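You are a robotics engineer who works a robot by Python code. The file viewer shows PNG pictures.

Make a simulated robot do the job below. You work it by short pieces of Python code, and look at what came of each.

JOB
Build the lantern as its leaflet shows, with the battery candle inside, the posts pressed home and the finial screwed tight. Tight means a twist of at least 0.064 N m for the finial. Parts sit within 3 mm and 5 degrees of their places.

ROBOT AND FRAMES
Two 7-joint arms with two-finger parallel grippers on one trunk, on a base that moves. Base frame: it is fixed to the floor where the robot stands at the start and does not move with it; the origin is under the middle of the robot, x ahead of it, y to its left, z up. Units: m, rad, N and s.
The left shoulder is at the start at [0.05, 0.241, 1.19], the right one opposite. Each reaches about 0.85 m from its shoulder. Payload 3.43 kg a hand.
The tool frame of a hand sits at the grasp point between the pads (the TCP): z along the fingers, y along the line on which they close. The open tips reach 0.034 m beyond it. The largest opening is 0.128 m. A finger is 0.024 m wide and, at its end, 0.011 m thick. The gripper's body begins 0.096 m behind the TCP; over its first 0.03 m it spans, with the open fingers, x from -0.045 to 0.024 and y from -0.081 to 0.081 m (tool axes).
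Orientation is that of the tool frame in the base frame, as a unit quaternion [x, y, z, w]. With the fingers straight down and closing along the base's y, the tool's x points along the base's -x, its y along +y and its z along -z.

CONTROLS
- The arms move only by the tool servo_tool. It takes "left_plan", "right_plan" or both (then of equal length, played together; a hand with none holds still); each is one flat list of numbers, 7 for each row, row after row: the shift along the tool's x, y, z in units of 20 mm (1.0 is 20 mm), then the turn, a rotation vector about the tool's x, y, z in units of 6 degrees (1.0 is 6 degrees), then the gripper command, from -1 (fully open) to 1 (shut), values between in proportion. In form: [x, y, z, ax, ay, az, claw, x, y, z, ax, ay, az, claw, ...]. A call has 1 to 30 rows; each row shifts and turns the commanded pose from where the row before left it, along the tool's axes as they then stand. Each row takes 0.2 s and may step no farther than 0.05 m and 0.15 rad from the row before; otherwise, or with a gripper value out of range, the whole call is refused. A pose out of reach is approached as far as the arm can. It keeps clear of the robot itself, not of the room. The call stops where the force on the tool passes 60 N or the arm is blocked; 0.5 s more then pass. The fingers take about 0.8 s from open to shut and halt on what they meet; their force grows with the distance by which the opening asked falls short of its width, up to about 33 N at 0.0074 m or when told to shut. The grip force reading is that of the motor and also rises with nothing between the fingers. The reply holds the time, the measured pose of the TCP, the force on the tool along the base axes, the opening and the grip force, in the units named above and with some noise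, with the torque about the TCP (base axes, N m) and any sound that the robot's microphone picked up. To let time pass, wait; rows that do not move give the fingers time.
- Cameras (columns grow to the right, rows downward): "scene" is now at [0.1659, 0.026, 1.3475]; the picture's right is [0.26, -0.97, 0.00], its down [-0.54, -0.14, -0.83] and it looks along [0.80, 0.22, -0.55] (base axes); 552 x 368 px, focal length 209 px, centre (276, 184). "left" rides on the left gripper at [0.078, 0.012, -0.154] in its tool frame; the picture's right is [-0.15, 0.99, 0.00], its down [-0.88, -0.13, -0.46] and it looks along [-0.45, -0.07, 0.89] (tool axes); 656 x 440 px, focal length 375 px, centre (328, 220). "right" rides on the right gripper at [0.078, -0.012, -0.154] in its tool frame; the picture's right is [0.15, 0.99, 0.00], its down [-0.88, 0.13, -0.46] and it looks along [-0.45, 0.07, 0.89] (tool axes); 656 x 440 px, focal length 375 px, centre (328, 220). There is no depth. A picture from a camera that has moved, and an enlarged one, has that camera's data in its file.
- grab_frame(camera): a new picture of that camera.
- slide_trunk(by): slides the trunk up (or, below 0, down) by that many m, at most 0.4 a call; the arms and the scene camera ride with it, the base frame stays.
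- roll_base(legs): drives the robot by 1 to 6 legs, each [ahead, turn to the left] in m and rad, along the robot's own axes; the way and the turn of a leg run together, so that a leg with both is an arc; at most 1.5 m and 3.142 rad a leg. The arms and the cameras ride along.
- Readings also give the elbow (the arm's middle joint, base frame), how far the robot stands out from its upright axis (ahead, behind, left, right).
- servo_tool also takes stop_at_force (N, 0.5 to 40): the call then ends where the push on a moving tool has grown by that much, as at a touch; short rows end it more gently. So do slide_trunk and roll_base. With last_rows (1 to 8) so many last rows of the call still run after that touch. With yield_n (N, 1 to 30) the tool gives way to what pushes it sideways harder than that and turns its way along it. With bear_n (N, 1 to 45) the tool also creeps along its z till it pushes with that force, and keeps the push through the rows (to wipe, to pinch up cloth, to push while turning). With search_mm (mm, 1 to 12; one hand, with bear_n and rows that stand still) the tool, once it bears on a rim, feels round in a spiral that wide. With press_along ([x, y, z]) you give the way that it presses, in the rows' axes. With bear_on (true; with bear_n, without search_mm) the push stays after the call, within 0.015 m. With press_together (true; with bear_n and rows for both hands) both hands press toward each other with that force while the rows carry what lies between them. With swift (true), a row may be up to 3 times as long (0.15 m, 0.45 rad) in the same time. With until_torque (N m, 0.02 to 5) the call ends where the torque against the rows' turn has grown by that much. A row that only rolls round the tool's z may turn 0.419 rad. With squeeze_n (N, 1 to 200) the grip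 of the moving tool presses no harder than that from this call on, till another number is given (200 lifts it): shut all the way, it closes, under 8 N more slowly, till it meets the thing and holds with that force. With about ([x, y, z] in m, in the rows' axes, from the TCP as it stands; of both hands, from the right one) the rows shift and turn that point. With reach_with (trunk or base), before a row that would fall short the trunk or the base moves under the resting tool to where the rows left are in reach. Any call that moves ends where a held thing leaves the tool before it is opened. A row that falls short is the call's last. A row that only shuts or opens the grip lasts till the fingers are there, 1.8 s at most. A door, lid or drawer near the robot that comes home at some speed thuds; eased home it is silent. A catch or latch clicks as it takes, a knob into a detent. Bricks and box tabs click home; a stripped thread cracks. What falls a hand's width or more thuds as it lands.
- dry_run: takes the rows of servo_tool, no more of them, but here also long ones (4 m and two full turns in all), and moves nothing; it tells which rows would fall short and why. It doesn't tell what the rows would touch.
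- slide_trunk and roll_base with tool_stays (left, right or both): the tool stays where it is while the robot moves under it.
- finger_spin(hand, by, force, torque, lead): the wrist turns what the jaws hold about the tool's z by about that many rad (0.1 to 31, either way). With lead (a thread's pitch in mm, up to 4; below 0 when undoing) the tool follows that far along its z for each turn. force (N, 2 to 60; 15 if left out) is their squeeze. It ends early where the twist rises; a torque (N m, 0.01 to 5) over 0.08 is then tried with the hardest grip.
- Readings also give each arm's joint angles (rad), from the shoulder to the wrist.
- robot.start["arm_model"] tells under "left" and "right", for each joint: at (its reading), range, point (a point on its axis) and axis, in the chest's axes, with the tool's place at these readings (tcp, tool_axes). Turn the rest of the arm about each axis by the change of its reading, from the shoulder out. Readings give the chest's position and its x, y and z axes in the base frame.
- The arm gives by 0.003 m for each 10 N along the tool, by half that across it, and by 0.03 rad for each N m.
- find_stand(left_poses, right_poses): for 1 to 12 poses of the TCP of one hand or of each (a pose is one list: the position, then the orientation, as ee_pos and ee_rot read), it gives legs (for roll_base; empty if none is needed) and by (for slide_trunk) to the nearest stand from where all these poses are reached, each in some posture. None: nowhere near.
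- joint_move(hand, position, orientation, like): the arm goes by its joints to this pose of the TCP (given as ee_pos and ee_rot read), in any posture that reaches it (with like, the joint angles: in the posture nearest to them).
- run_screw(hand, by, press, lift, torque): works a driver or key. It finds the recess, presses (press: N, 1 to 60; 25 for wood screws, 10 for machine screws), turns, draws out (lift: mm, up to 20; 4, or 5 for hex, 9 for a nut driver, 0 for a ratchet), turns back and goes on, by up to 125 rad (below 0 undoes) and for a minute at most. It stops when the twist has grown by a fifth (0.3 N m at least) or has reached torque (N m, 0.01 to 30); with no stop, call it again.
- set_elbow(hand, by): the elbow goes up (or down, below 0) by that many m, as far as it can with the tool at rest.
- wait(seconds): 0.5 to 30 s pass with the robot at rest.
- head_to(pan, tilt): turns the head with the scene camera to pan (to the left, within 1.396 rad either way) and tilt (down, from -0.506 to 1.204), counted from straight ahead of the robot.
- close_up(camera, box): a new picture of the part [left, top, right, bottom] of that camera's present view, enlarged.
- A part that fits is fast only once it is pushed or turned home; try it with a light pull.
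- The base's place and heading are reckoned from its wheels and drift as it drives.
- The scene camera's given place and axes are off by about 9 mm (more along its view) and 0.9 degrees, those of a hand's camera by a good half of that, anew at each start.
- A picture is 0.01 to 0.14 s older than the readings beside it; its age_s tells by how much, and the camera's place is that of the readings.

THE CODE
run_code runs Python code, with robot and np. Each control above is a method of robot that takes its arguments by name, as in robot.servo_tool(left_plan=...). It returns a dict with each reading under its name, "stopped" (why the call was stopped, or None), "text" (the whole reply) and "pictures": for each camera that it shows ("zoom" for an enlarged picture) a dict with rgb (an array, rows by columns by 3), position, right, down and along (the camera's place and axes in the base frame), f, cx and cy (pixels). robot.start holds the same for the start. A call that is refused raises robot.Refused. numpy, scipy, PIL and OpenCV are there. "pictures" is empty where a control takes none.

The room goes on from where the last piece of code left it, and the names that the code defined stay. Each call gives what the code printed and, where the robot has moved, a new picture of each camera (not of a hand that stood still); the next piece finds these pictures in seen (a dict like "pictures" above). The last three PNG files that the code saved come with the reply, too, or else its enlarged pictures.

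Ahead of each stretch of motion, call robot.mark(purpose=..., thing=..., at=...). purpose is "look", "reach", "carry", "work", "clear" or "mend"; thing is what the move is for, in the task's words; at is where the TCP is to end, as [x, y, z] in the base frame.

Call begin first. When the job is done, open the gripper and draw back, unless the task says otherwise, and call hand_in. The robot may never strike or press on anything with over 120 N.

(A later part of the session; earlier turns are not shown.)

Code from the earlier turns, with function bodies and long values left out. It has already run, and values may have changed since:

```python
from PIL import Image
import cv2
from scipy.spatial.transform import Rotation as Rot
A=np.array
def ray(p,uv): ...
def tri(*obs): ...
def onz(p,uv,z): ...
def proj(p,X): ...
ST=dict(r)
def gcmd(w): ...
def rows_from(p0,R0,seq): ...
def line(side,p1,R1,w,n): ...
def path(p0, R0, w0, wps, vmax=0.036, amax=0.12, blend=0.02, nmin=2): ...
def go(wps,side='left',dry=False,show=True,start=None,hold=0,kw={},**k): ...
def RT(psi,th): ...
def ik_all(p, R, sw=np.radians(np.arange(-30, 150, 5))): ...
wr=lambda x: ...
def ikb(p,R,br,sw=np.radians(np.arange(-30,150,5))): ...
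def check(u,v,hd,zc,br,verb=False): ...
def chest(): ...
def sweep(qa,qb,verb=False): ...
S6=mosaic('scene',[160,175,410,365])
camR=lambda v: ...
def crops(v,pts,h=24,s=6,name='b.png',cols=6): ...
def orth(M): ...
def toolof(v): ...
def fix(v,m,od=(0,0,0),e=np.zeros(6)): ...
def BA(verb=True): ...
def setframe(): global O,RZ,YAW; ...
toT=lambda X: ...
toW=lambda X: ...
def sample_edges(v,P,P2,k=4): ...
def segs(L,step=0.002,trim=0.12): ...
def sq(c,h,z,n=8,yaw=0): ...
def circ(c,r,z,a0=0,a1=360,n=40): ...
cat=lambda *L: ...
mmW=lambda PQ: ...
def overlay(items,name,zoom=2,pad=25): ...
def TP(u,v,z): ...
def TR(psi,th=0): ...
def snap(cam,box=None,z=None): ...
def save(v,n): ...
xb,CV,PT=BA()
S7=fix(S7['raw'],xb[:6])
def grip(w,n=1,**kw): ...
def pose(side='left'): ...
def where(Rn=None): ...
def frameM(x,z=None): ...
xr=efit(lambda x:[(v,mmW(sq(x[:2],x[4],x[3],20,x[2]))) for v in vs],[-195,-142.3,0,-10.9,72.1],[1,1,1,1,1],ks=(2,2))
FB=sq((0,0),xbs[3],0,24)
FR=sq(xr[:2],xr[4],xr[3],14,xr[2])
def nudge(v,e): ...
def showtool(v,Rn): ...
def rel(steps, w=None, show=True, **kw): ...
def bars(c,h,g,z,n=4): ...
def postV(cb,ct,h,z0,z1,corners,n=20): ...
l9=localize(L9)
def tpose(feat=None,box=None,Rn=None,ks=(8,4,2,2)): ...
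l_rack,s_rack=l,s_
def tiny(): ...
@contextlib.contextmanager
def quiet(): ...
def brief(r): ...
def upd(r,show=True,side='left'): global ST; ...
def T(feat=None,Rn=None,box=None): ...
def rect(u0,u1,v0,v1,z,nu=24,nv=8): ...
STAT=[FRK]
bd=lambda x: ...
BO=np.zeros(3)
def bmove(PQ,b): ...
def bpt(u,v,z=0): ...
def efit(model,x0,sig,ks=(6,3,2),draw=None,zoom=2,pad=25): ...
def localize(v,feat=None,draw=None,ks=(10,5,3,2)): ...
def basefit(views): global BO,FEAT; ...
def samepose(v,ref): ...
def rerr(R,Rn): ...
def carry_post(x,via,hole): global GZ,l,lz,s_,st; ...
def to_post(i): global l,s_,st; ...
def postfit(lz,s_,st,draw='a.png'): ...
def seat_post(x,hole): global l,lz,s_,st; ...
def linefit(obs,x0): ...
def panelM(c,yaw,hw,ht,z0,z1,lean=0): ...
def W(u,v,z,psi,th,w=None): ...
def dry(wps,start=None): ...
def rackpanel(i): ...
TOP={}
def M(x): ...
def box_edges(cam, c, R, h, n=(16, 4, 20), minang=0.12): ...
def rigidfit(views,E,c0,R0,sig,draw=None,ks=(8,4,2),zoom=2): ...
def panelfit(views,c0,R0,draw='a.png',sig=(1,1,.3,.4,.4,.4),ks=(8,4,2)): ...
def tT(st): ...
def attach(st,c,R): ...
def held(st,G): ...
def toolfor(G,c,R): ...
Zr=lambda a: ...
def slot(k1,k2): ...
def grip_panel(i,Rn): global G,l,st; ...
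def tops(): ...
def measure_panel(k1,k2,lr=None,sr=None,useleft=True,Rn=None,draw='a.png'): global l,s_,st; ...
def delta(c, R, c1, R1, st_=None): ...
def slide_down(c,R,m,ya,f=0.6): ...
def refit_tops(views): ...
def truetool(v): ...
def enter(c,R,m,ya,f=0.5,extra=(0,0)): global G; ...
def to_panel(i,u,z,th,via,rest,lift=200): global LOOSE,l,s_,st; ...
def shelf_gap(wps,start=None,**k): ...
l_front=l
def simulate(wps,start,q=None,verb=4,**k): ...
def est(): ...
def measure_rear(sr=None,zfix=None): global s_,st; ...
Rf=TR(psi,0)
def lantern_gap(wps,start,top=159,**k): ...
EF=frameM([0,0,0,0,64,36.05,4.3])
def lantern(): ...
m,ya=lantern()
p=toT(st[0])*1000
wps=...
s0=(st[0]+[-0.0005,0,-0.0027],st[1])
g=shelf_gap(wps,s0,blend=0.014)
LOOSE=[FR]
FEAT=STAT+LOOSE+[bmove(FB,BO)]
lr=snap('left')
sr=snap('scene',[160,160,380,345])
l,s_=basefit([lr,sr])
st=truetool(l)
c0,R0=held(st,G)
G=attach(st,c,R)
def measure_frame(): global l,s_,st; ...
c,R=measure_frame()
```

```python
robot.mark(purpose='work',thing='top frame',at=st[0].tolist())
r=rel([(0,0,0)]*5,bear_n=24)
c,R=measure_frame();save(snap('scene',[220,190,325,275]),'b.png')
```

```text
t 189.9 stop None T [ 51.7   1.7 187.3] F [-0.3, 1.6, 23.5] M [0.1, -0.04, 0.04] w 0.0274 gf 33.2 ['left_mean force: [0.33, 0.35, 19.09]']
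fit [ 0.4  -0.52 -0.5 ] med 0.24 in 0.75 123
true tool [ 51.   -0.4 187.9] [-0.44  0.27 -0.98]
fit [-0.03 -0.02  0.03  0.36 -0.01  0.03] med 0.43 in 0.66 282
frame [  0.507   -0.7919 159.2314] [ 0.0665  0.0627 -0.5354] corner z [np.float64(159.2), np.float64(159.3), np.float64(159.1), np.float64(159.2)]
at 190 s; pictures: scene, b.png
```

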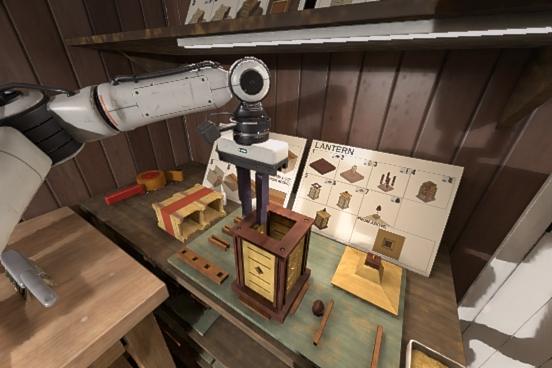

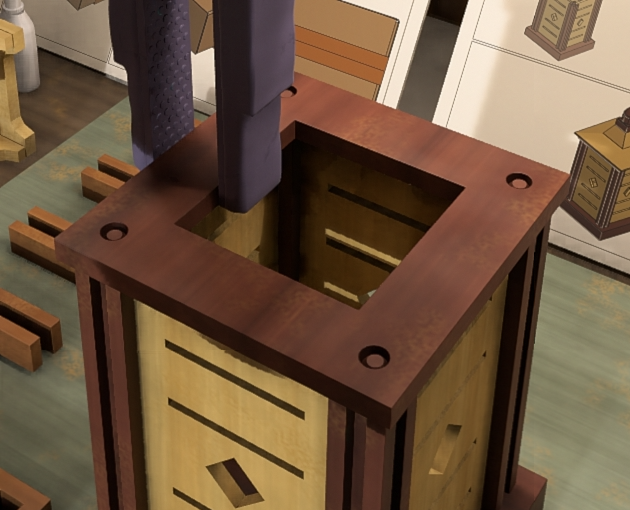

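```python
FRM=(c.copy(),R)
vs=[CV['S6'],CV['S4'],CV['S0'],CV['L0'],l]
print(toT(tri((CV['S6'],(1316,553)),(CV['S4'],(1190,483)),(CV['S0'],(600,614)))[0])*1000,toT(tri((CV['S6'],(1309,578)),(CV['S4'],(1185,509)),(CV['S0'],(599,639)))[0])*1000)
xk=efit(lambda x:[(w,mmW(sq(x[:2],x[2],x[3],10))) for w in vs],[-195,-142.2,16,49],[1,1,1,2],draw='a.png',zoom=3)
ims=[]
for w in [CV['S6'],CV['S4'],CV['S0'],CV['L6'],CV['L7'],l9,l_rack,l_front]:
    q=proj(w,TP(-120.2,5.2,-6));h=int(26*w['f']/np.linalg.norm(A(w['position'])-TP(-120.2,5.2,-6))/1000*1.15);x,y=q.astype(int)
    M=A([[200/h,0,200-q[0]*200/h],[0,200/h,200-q[1]*200/h]]);ims.append((255*(cv2.warpAffine(w['rgb'],M,(400,400),flags=cv2.INTER_CUBIC)/255.)**0.55).astype(np.uint8))
Image.fromarray(np.vstack([np.hstack(ims[:4]),np.hstack(ims[4:])])).save('b.png')
print([np.round(toT(onz(l9,uv,O[2]-0.022))*1000-[-120.2,5.2,0],1) for uv in [(448,487),(497,511),(514,552)]])
print(toT(PT['stud'])*1000,toT(PT['fin'])*1000)
```

```text
[-210.3895 -125.4231   47.1575] [-211.2276 -126.2699   32.5851]
fit [-194.98 -142.27   16.08   47.45] med 0.35 in 0.81 200
[array([  3.5,  12.7, -22. ]), array([ 12.2,   5.8, -22. ]), array([ 12.7,  -4.1, -22. ])]
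[-194.8316 -142.4004   58.8376] [-120.2531    5.1477   14.1306]
at 190 s; pictures: a.png, b.png
```

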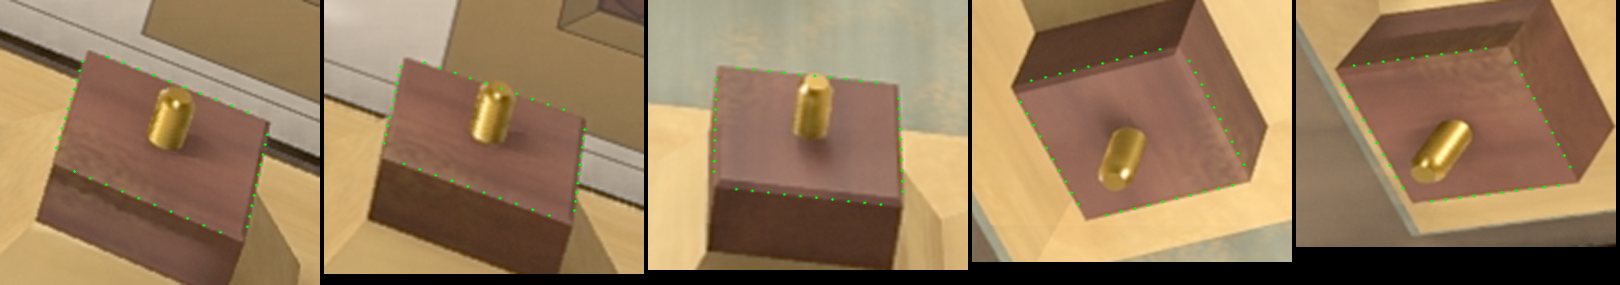

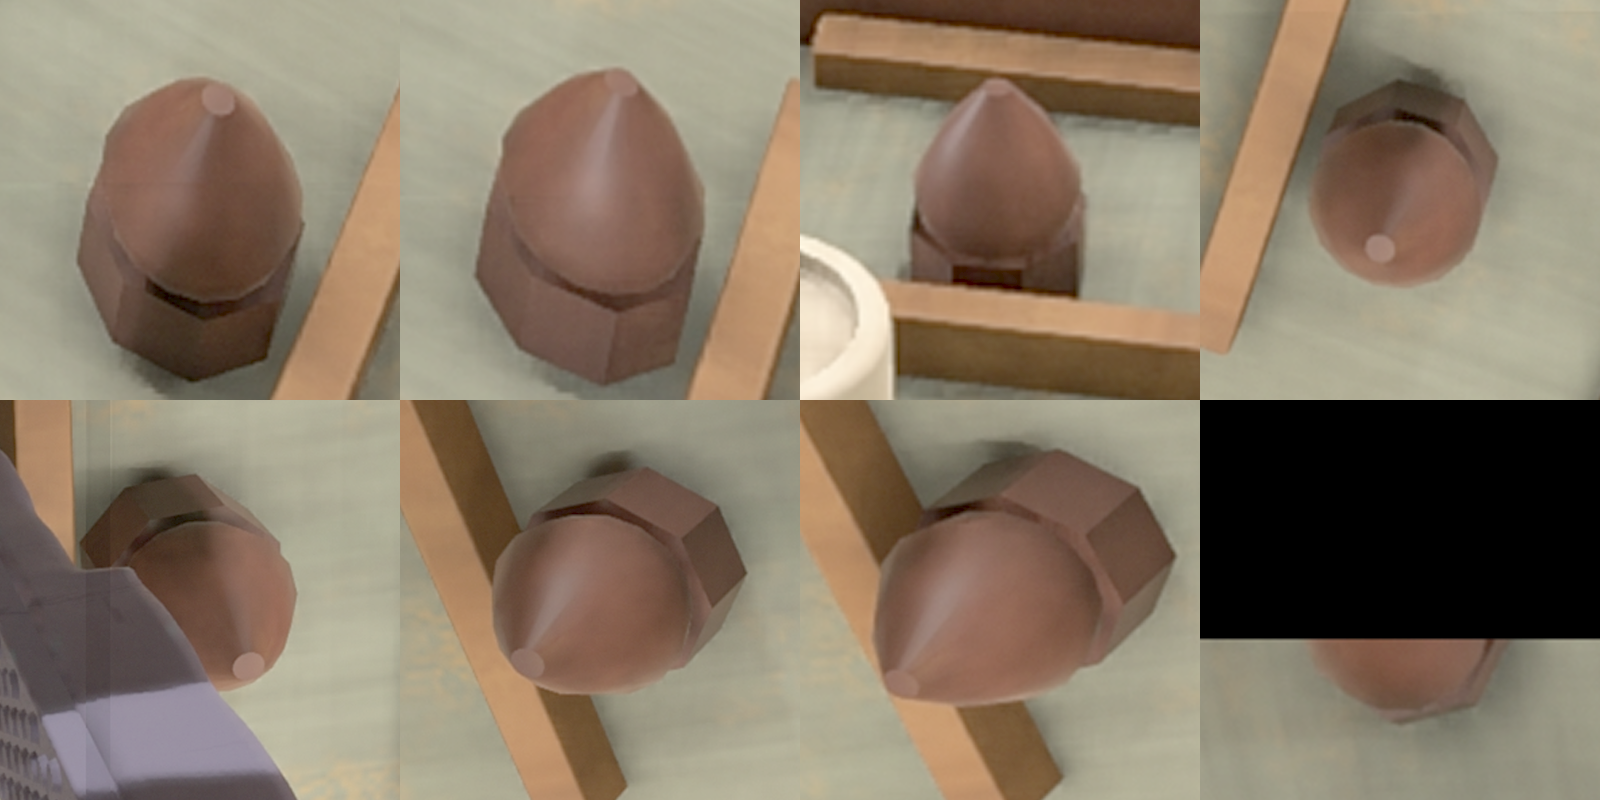

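```python
wc=S7['tc'][0]+S7['tc'][1].apply([0,0,-.236])
for uv in [(1385,110),(1420,472),(1500,135)]:
    o,d=ray(S7,uv);print(np.linalg.norm(np.cross(wc-o,d)))
wc=S6['tc'][0]+S6['tc'][1].apply([0,0,-.236])
for k,uv in [('F6',(1068,80)),('F6',(835,130)),('F6',(935,237)),('F5',(41,245))]:
    o,d=ray(CV[k],uv);print(k,np.linalg.norm(np.cross(wc-o,d)))
robot.mark(purpose='clear',thing='top frame',at=(st[0]+[0,0.01,0.025]).tolist())
up=ST['left_wrist_force'][2]/2.15
rel([(0,0,up*.55),(0,0,up*.45),(0,0,0)],w=[0,0,0.046]);st,l=T(Rn=Rf)
Rr=TR(-90,12);p=toT(st[0])*1000
gr=(-195,-142.3+6.3,72.5)
wps=[W(p[0],p[1]+3,211,-90,3,0.046),W(20,8,216,-90,12,0.05),W(-125,-10,214,-90,12,0.054),W(-175,-70,165,-90,12,0.054),W(gr[0],gr[1],115,-90,12,0.054),W(*gr,-90,12,0.054)]
g=shelf_gap(wps,st,blend=0.012);print(g);assert g>=8
robot.mark(purpose='reach',thing='roof',at=TP(*gr).tolist())
go(wps,start=st,blend=0.012,vmax=0.03);where(Rr);print(toT(ST['left_elbow']))
l,s_=basefit([snap('left'),snap('scene',[160,160,410,345])]);st=truetool(l);showtool(l,Rr)
save(l,'a.png');save(s_,'b.png')
```

```text
0.03622245448090349
0.03906579748585827
0.03689350907115119
F6 0.03155290347773359
F6 0.03528791151596263
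F6 0.031164958606395385
F5 0.03799887263603574
t 191.0 stop None T [ 51.6   1.6 185. ] F [0.1, 0.5, -0.4] M [0.01, -0.04, 0.01] w 0.0466 gf 0.2 []
true tool [ 50.6  -1.2 185.7] [ 0.16 -0.09 -1.02]
8
t 194.9 stop None T [-192.9 -131.8   74.7] F [0.6, 0.7, 0.2] M [0.02, -0.01, 0.0] w 0.0534 gf 0.1 []
cam [-195.9 -132.9   74.8] [-0.21  0.19  0.04]  ee [-192.9 -131.8   74.7] [-0.19  0.16  0.03]  fk [-194.8 -133.1   75.2] [-0.24  0.09  0.02] chest z 1.1875
[0.0434 0.0952 0.3256]
fit [ 0.28 -0.53 -0.47] med 0.13 in 0.8 65
true tool [-195.6 -133.6   74.6] [-0.19  0.19  0.04]
at 195 s; pictures: scene, left, a.png, b.png
```

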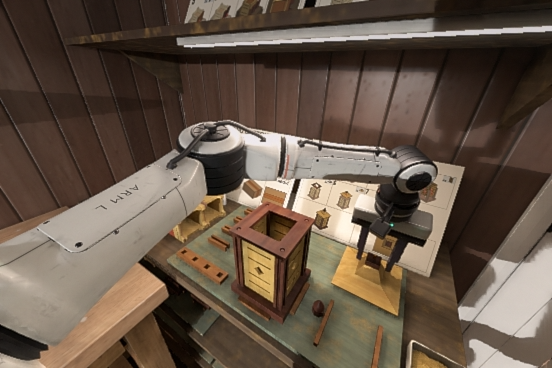

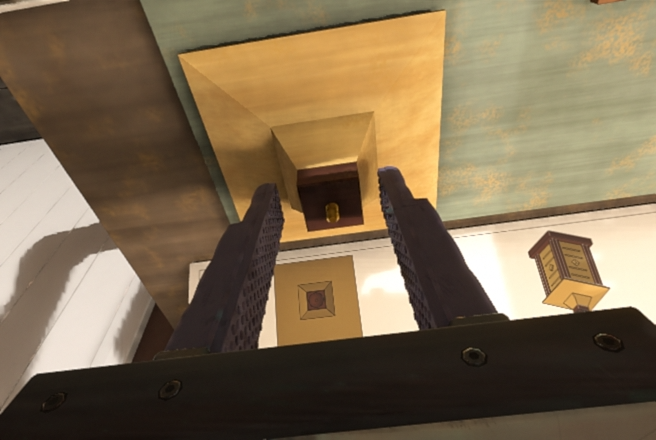

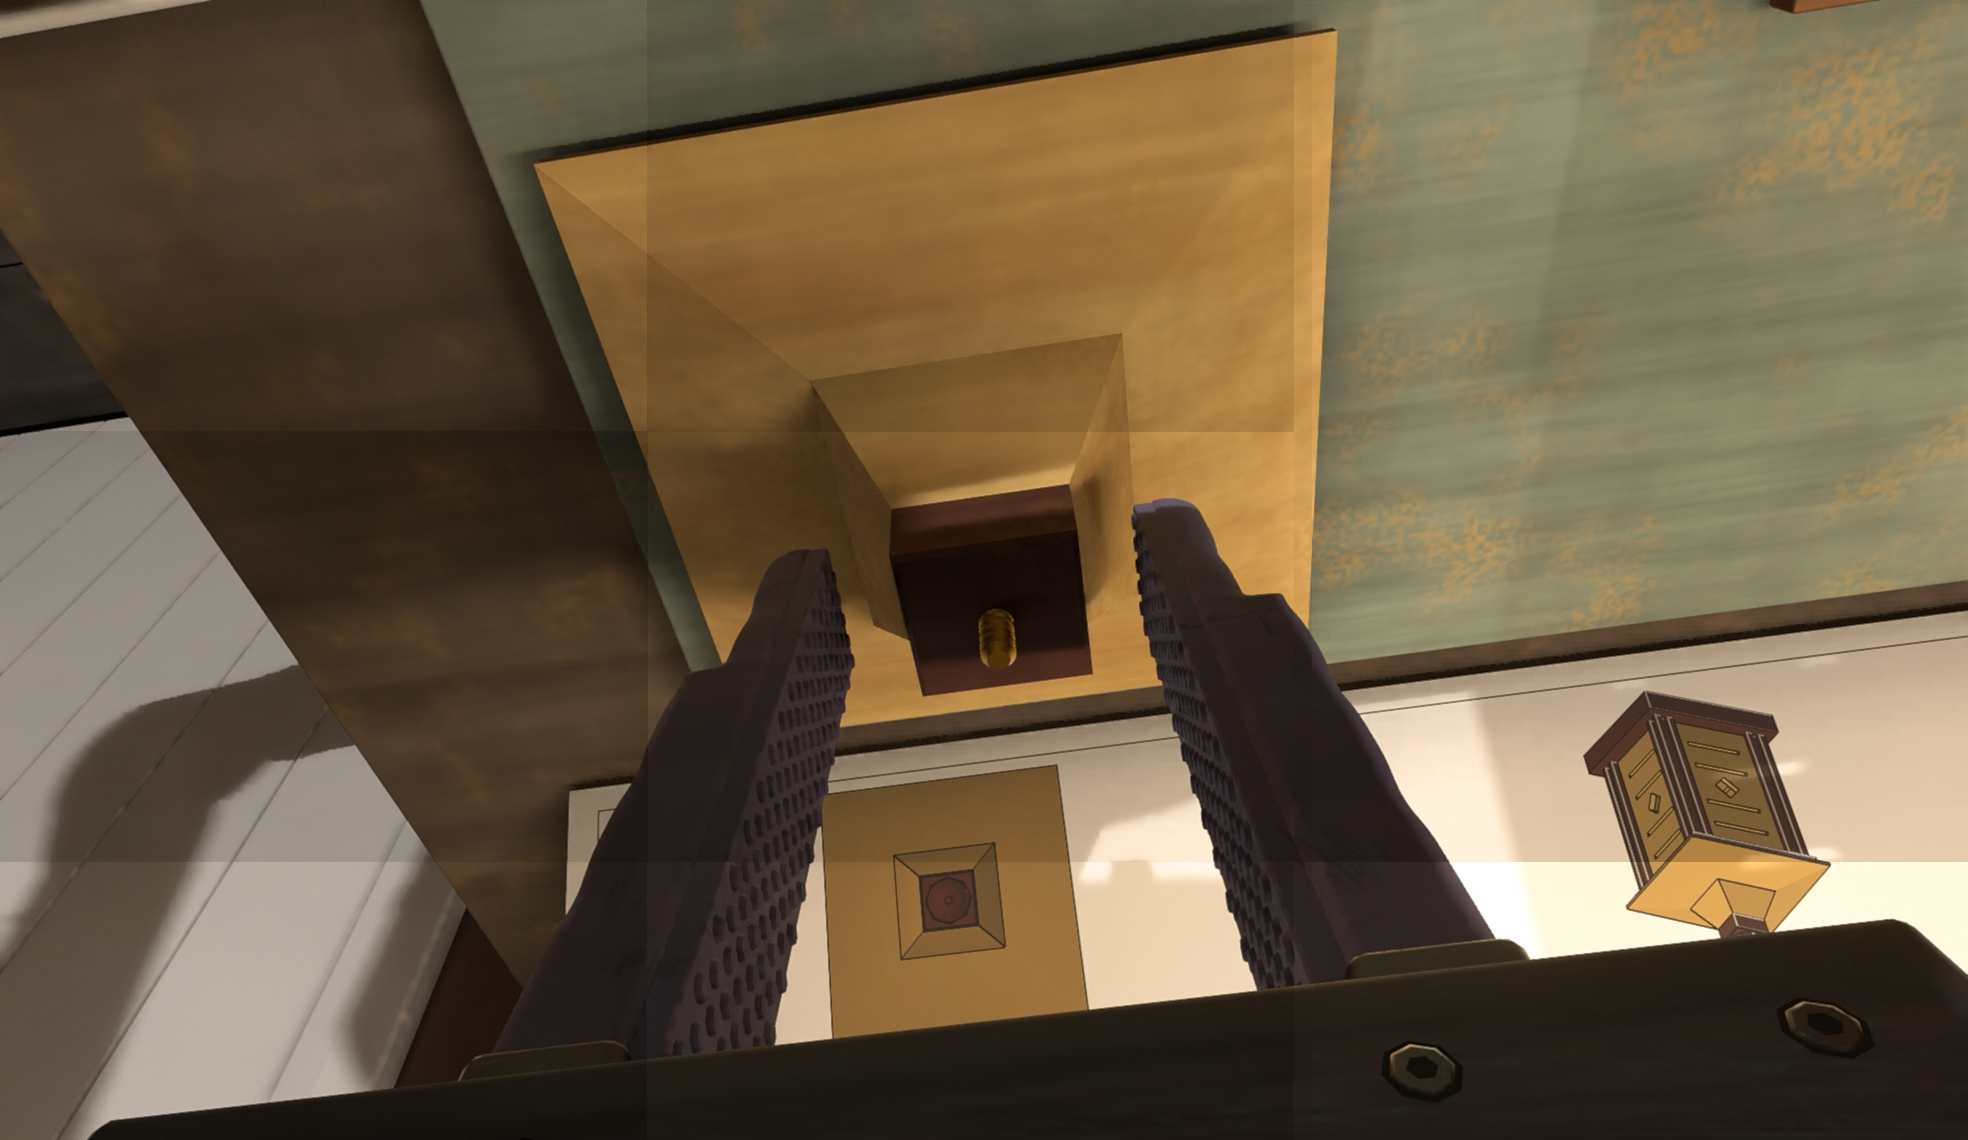

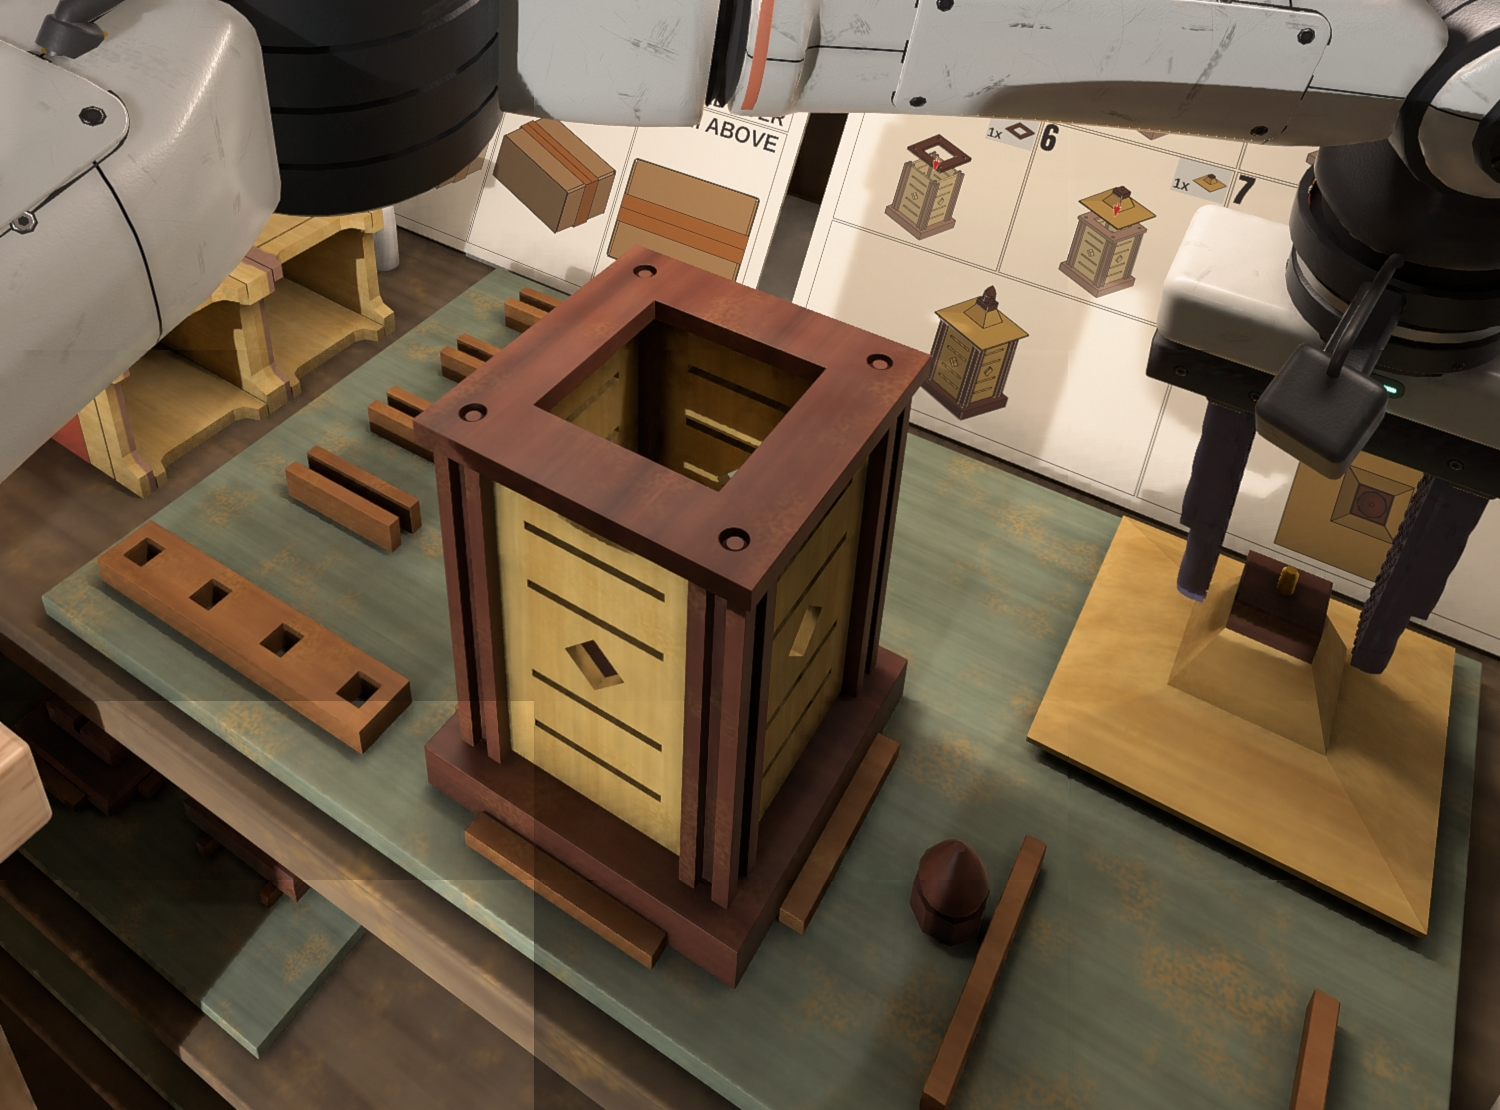

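```python
FRM=rigidfit([s_],[EF],A([0.4,-0.7,159.2]),Zr(-0.54),[1,1,.01,.01,.01,.5]);print(FRM[0],FRM[1].as_euler('xyz',degrees=True))
m=FRM[0][:2];ya=FRM[1].as_euler('xyz',degrees=True)[2]
def shelf_gap(wps,start=None,**k):
    p0,R0=start or pose();seq=path(p0,R0,0,[(w[0],w[1],0) for w in wps],vmax=0.01,amax=0.04,**k);g=[]
    for p,R,_ in seq:
        for off,rv,rz in [((0,0,-.236),39,39),((.085,.012,-.165),30,30),((0,.058,-.135),28,28),((0,-.058,-.135),28,28)]:
            q=toT(p+R.apply(off))*1000
            g.append(min(max(q[1]-rv+46,495-q[2]-rz),max(q[1]-rv+66,476-q[2]-rz)))
    return round(min(g))
p=toT(st[0])*1000
rel([(*(A(gr)-p),*rerr(st[1],Rr)),(0,0,0)],w=[0.042,0]);assert 0.028<ST['left_gripper_width']<0.034
l=localize(snap('left'),[FR,FR,FR,sq(xk[:2],16.05,47.45,10)]+STAT);st=truetool(l);showtool(l,Rr)
ER=cat(sq((0,0),72.2,0,30),sq((0,0),16.05,58.15,10))
with quiet(): s_=localize(snap('scene',[160,160,410,345]),STAT+[bmove(FB,BO),(FRM[1].apply(EF[0])+FRM[0],FRM[1].apply(EF[1])+FRM[0])])
c,R=rigidfit([l,s_],[ER,ER],A([xr[0],xr[1],xr[3]]),Zr(xr[2]),[1,1,.3,.3,.3,.5]);G=attach(st,c,R);print(G[0])
p=toT(st[0])*1000
wps=[(TP(p[0],p[1],135),st[1]),toolfor(G,[-175,-25,110],Zr(0)),toolfor(G,[-150,0,186],Zr(ya)),toolfor(G,[*m,184],Zr(ya)),toolfor(G,[*m,174],Zr(ya))]
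g=shelf_gap(wps,st,blend=0.014);print(g);assert g>=8
robot.mark(purpose='carry',thing='roof',at=toolfor(G,[*m,162],Zr(ya))[0].tolist())
go(wps,start=st,blend=0.014,vmax=0.026);where(Rr)
LOOSE=[];l,s_=basefit([snap('left'),snap('scene',[160,130,380,345])]);st=truetool(l);showtool(l,Rr)
c,R=rigidfit([l,s_],[ER,ER],*held(st,G),[1,1,1,.5,.5,.5],draw='a.png',ks=(12,6,3,2));print(c,m,np.degrees((Zr(ya)*R.inv()).as_rotvec()));save(s_,'b.png')
```

```text
fit [ 0.1  -0.18 -0.    0.    0.   -0.08] med 0.3 in 0.88 152
[  0.502   -0.8761 159.1996] [ 0.0019  0.0003 -0.6169]
t 195.9 stop None T [-193.6 -135.9   72.5] F [-0.8, -0.5, 0.1] M [0.0, 0.04, 0.03] w 0.0315 gf 32.6 []
fit [-0.7   0.92 -0.69  0.05  0.02  0.15] med 0.39 in 0.86 192
true tool [-195.  -135.9   73. ] [-0.24  0.04 -0.15]
fit [-0.13  0.03  0.25 -0.02 -0.29 -0.06] med 0.33 in 0.76 291
[11.6841 -0.1336 82.8932]
28
t 200.1 stop None T [  3.3   5.  256.7] F [-0.2, 0.0, -0.9] M [0.0, -0.01, 0.01] w 0.0315 gf 33.4 []
cam [  1.4   5.2 257. ] [-0.13  0.3  -0.67]  ee [  3.3   5.  256.7] [-0.17  0.38 -0.9 ]  fk [  3.3   5.7 256.9] [-0.09  0.26 -0.82] chest z 1.1876
fit [ 0.26 -0.5  -0.49] med 0.17 in 0.68 82
true tool [  1.5   4.6 257.1] [-0.12  0.3  -0.69]
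fit [ 0.11 -0.02 -0.07  0.04  0.22 -0.06] med 0.19 in 0.82 284
[  1.013   -1.4074 173.542 ] [ 0.502  -0.8761] [-0.1431 -0.1872  0.1057]
at 200 s; pictures: scene, left, a.png, b.png
```

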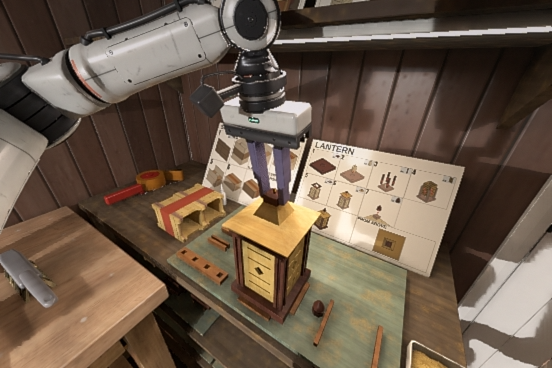

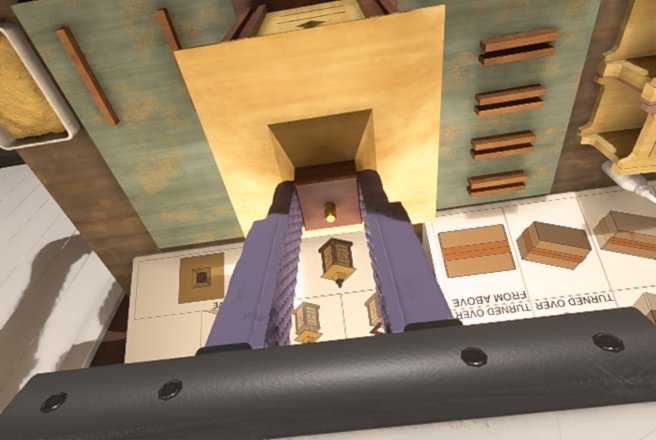

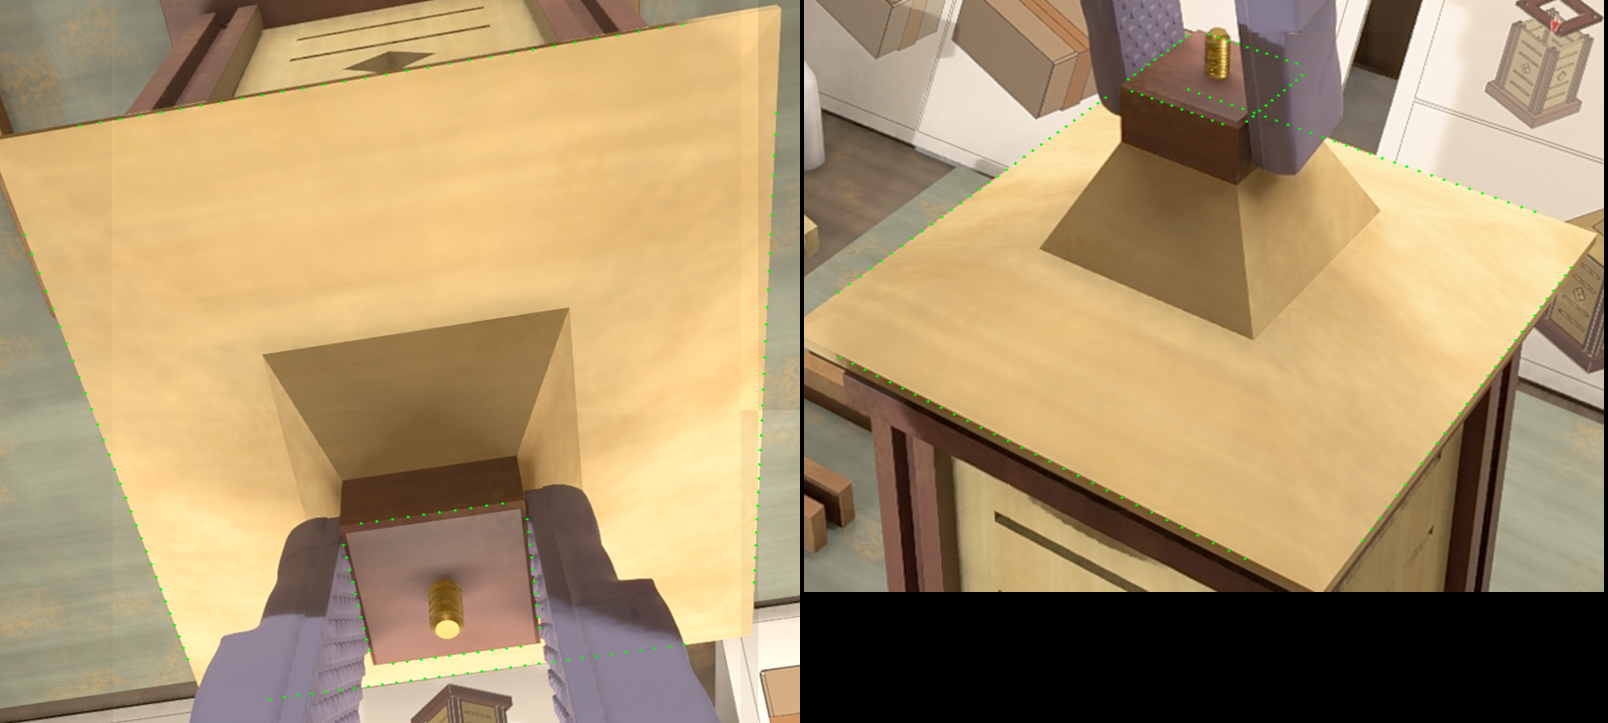

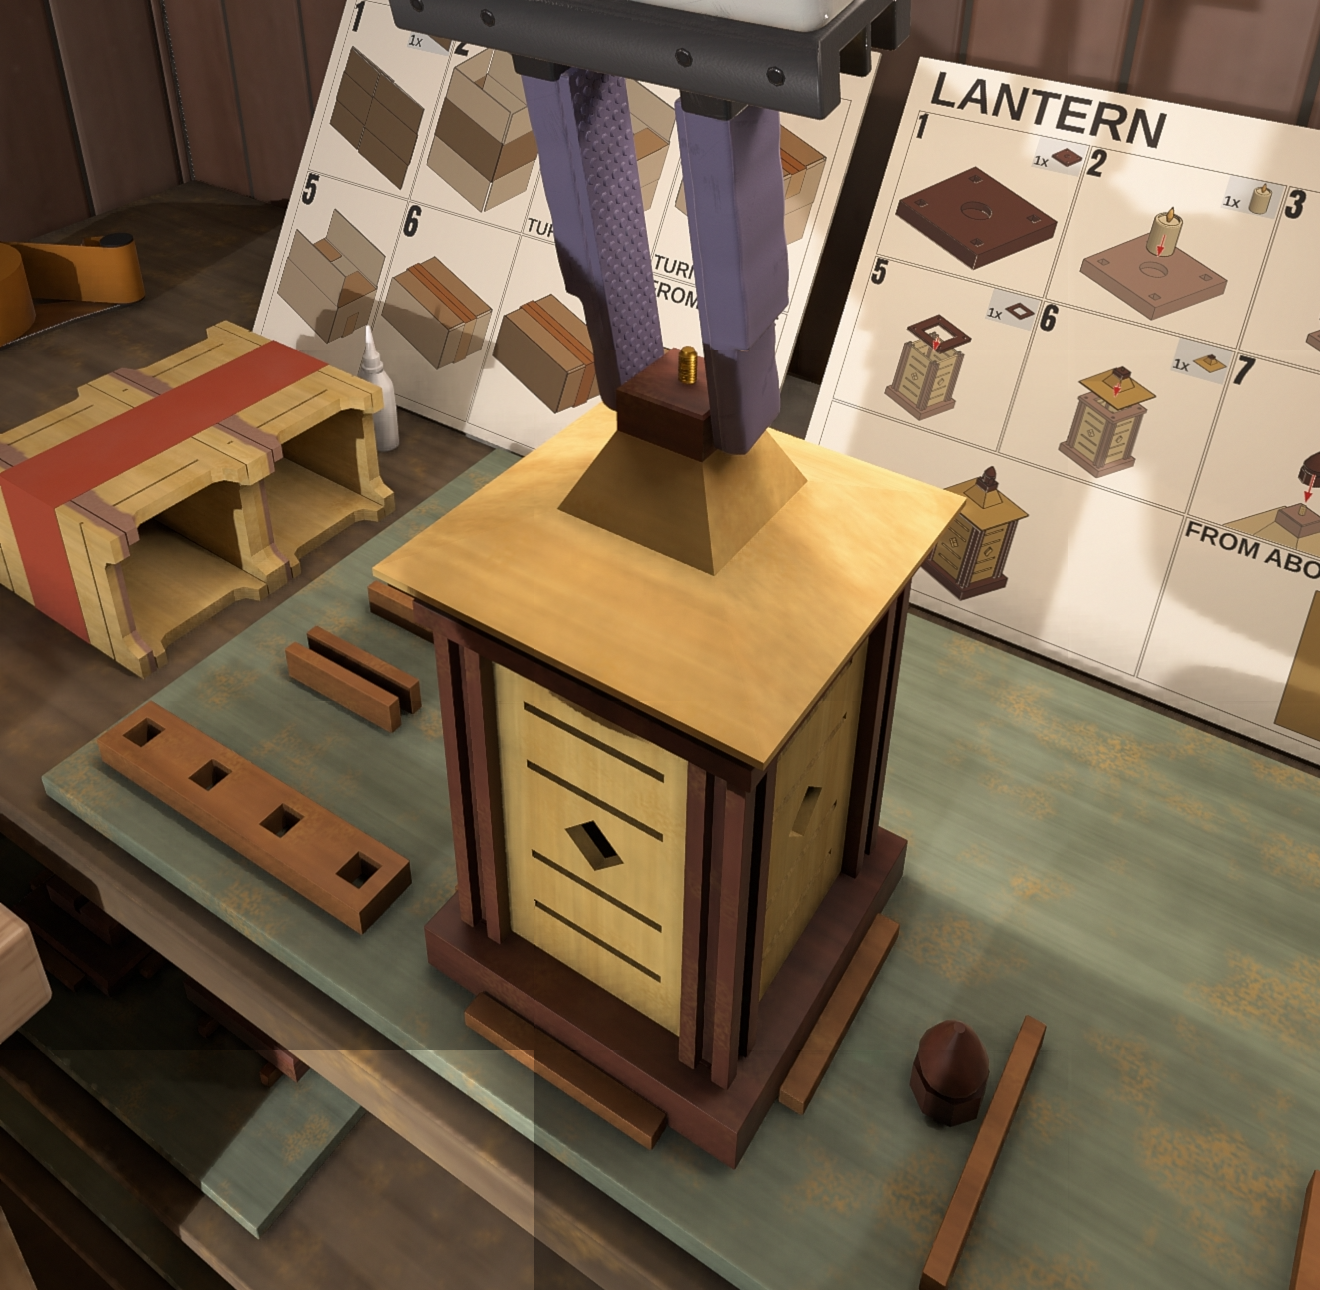

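```python
G=attach(st,c,R)
d=delta(c,R,[*m,c[2]-0.5],Rot.from_rotvec((Zr(ya)*R.inv()).as_rotvec()*0.6)*R)
r=rel([d,(0,0,-1.3),(0,0,-1.5),(0,0,-2),(0,0,-2.5),(0,0,-2),(0,0,-1.5),(0,0,-1.2),(0,0,-1.2)],stop_at_force=6)
def measure_roof(c0,R0):
    global l,s_,st
    l,s_=basefit([snap('left'),snap('scene',[160,130,380,345])]);st=truetool(l);showtool(l,Rr)
    c,R=rigidfit([l,s_],[ER,ER],*(held(st,G) if c0 is None else (c0,R0)),[1,1,1,.5,.5,.5],ks=(12,6,3,2));print('roof',c,R.as_euler('xyz',degrees=True));return c,R
c,R=measure_roof(None,None);save(snap('scene',[215,175,330,290]),'b.png')
```

```text
t 202.7 stop stopped in row 9 (left hand): the force on the tool changed by as much as was asked; the commanded pose now lies on the row's line, as far along as the tool got T [  2.8   6.6 244.3] F [0.6, 0.6, -0.3] M [-0.02, -0.08, 0.04] w 0.0315 gf 33.2 []
fit [ 0.3  -0.5  -0.45] med 0.12 in 0.78 69
true tool [  1.2   5.4 246.5] [-0.26  0.09 -0.56]
fit [-0.07 -0.06 -0.15 -0.01 -0.06 -0.  ] med 0.36 in 0.79 288
roof [  0.896   -0.8799 162.7837] [-0.0104 -0.0764 -0.5885]
at 203 s; pictures: scene, left, b.png
```

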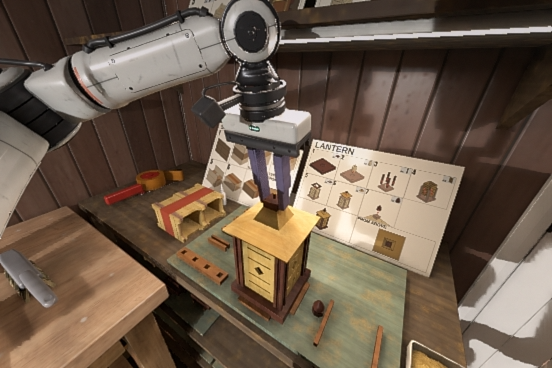

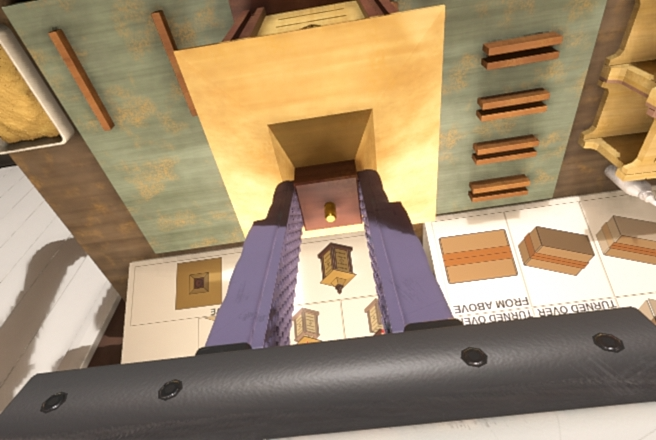

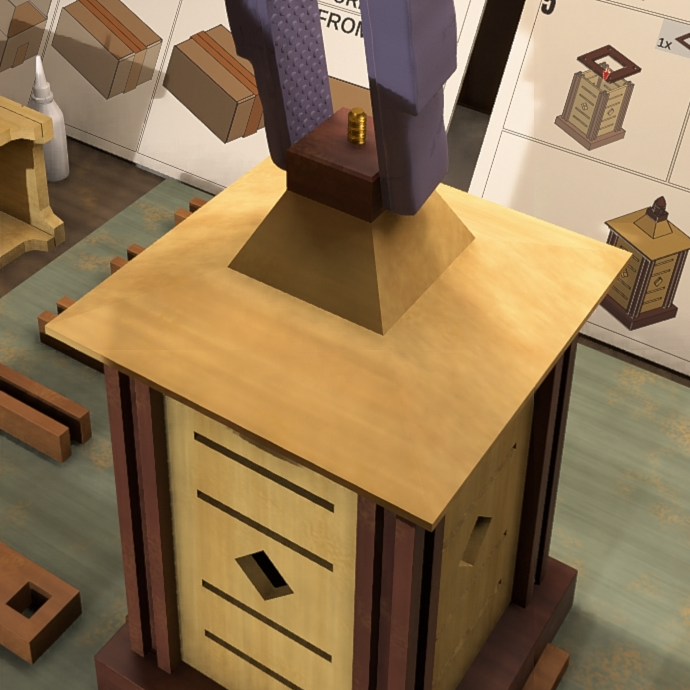

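```python
ROOF=(c,R)
def Wtip(u,v,z,psi,th,w=None):
    # pose whose tool axis passes through (u,v) 31 mm under the TCP height z
    d=RT(psi,th).apply([0,0,31.0]);return W(u-d[0],v-d[1],z,psi,th,w)
FU,FV=-120.25,5.15
mk=lambda p:[(TP(p[0],p[1]+8,284),st[1],0.046),W(-110,35,280,-40,8,0.042),W(-138,18,215,0,5,0.04),Wtip(FU-6,FV,70,0,4.5,0.04),Wtip(FU,FV,42,0,4.5,0.04),Wtip(FU,FV,31,0,4,0.04)]
wps=mk(toT(st[0])*1000);g=shelf_gap(wps,st,blend=0.016);print(g);simulate(wps,st,verb=8);assert g>=8
dry([w[:2] for w in wps]+[Wtip(FU,FV,16,0,0)])
robot.mark(purpose='clear',thing='roof',at=wps[0][0].tolist())
grip(0.046);st,l=T(FEAT+[(R.apply(ER[0])+c,R.apply(ER[1])+c)],Rr)
robot.mark(purpose='reach',thing='finial',at=TP(FU,FV,17).tolist())
go(mk(toT(st[0])*1000),start=st,blend=0.016,vmax=0.028);where(TR(0,4));print(ST['left_joint angles'],toT(ST['left_elbow']))
LOOSE=[(R.apply(ER[0])+c,R.apply(ER[1])+c)]
l,s_=basefit([nudge(snap('left'),[-2,-2,0,0,0,0]),snap('scene',[160,130,410,365])]);st=truetool(l);showtool(l,TR(0,4));save(l,'a.png');save(s_,'b.png')
```

```text
24
0 [ 2.12  0.86 -1.57  1.83  1.85 -1.75  0.96] elbow [234. 222. 387.] wrist [  2.  57. 483.]
8 [ 2.22  0.64 -1.6   1.74  1.97 -1.81  1.56] elbow [181. 197. 431.] wrist [-75.  62. 514.]
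16 [ 2.23  0.43 -1.71  1.64  2.08 -1.75  2.24] elbow [124. 174. 451.] wrist [-144.   44.  495.]
24 [ 2.14  0.38 -1.85  1.65  2.06 -1.57  2.72] elbow [111. 153. 430.] wrist [-156.   15.  417.]
32 [ 1.92  0.4  -2.01  1.75  1.82 -1.3   2.78] elbow [119. 126. 366.] wrist [-140.    5.  271.]
33 [ 1.91  0.4  -2.02  1.75  1.81 -1.29  2.78] elbow [119. 126. 363.] wrist [-139.    5.  266.]
shelf gap 24 every row is in reach
t 203.4 stop None T [  2.8   6.6 244.3] F [0.4, -0.1, -1.2] M [0.03, 0.01, 0.02] w 0.0456 gf 0.2 ['left_mean force: [-0.1, -0.05, -0.05]']
true tool [  1.1   5.3 246.4] [-0.25  0.09 -0.57]
t 208.6 stop None T [-122.6    5.7   31.3] F [0.2, -0.4, 0.5] M [-0.04, 0.0, 0.01] w 0.0395 gf 0.0 []
cam [-123.4    6.9   29.7] [0.3  0.27 0.19]  ee [-122.6    5.7   31.3] [0.33 0.3  0.16]  fk [-121.1    6.1   30. ] [0.34 0.1  0.17] chest z 1.1877
[1.902, 0.407, -2.011, 1.749, 1.812, -1.295, 2.779] [0.1218 0.1271 0.3611]
fit [ 0.06 -0.29 -0.68] med 0.46 in 0.78 79
true tool [-123.5    4.1   29.9] [0.29 0.27 0.16]
at 209 s; pictures: scene, left, a.png, b.png
```

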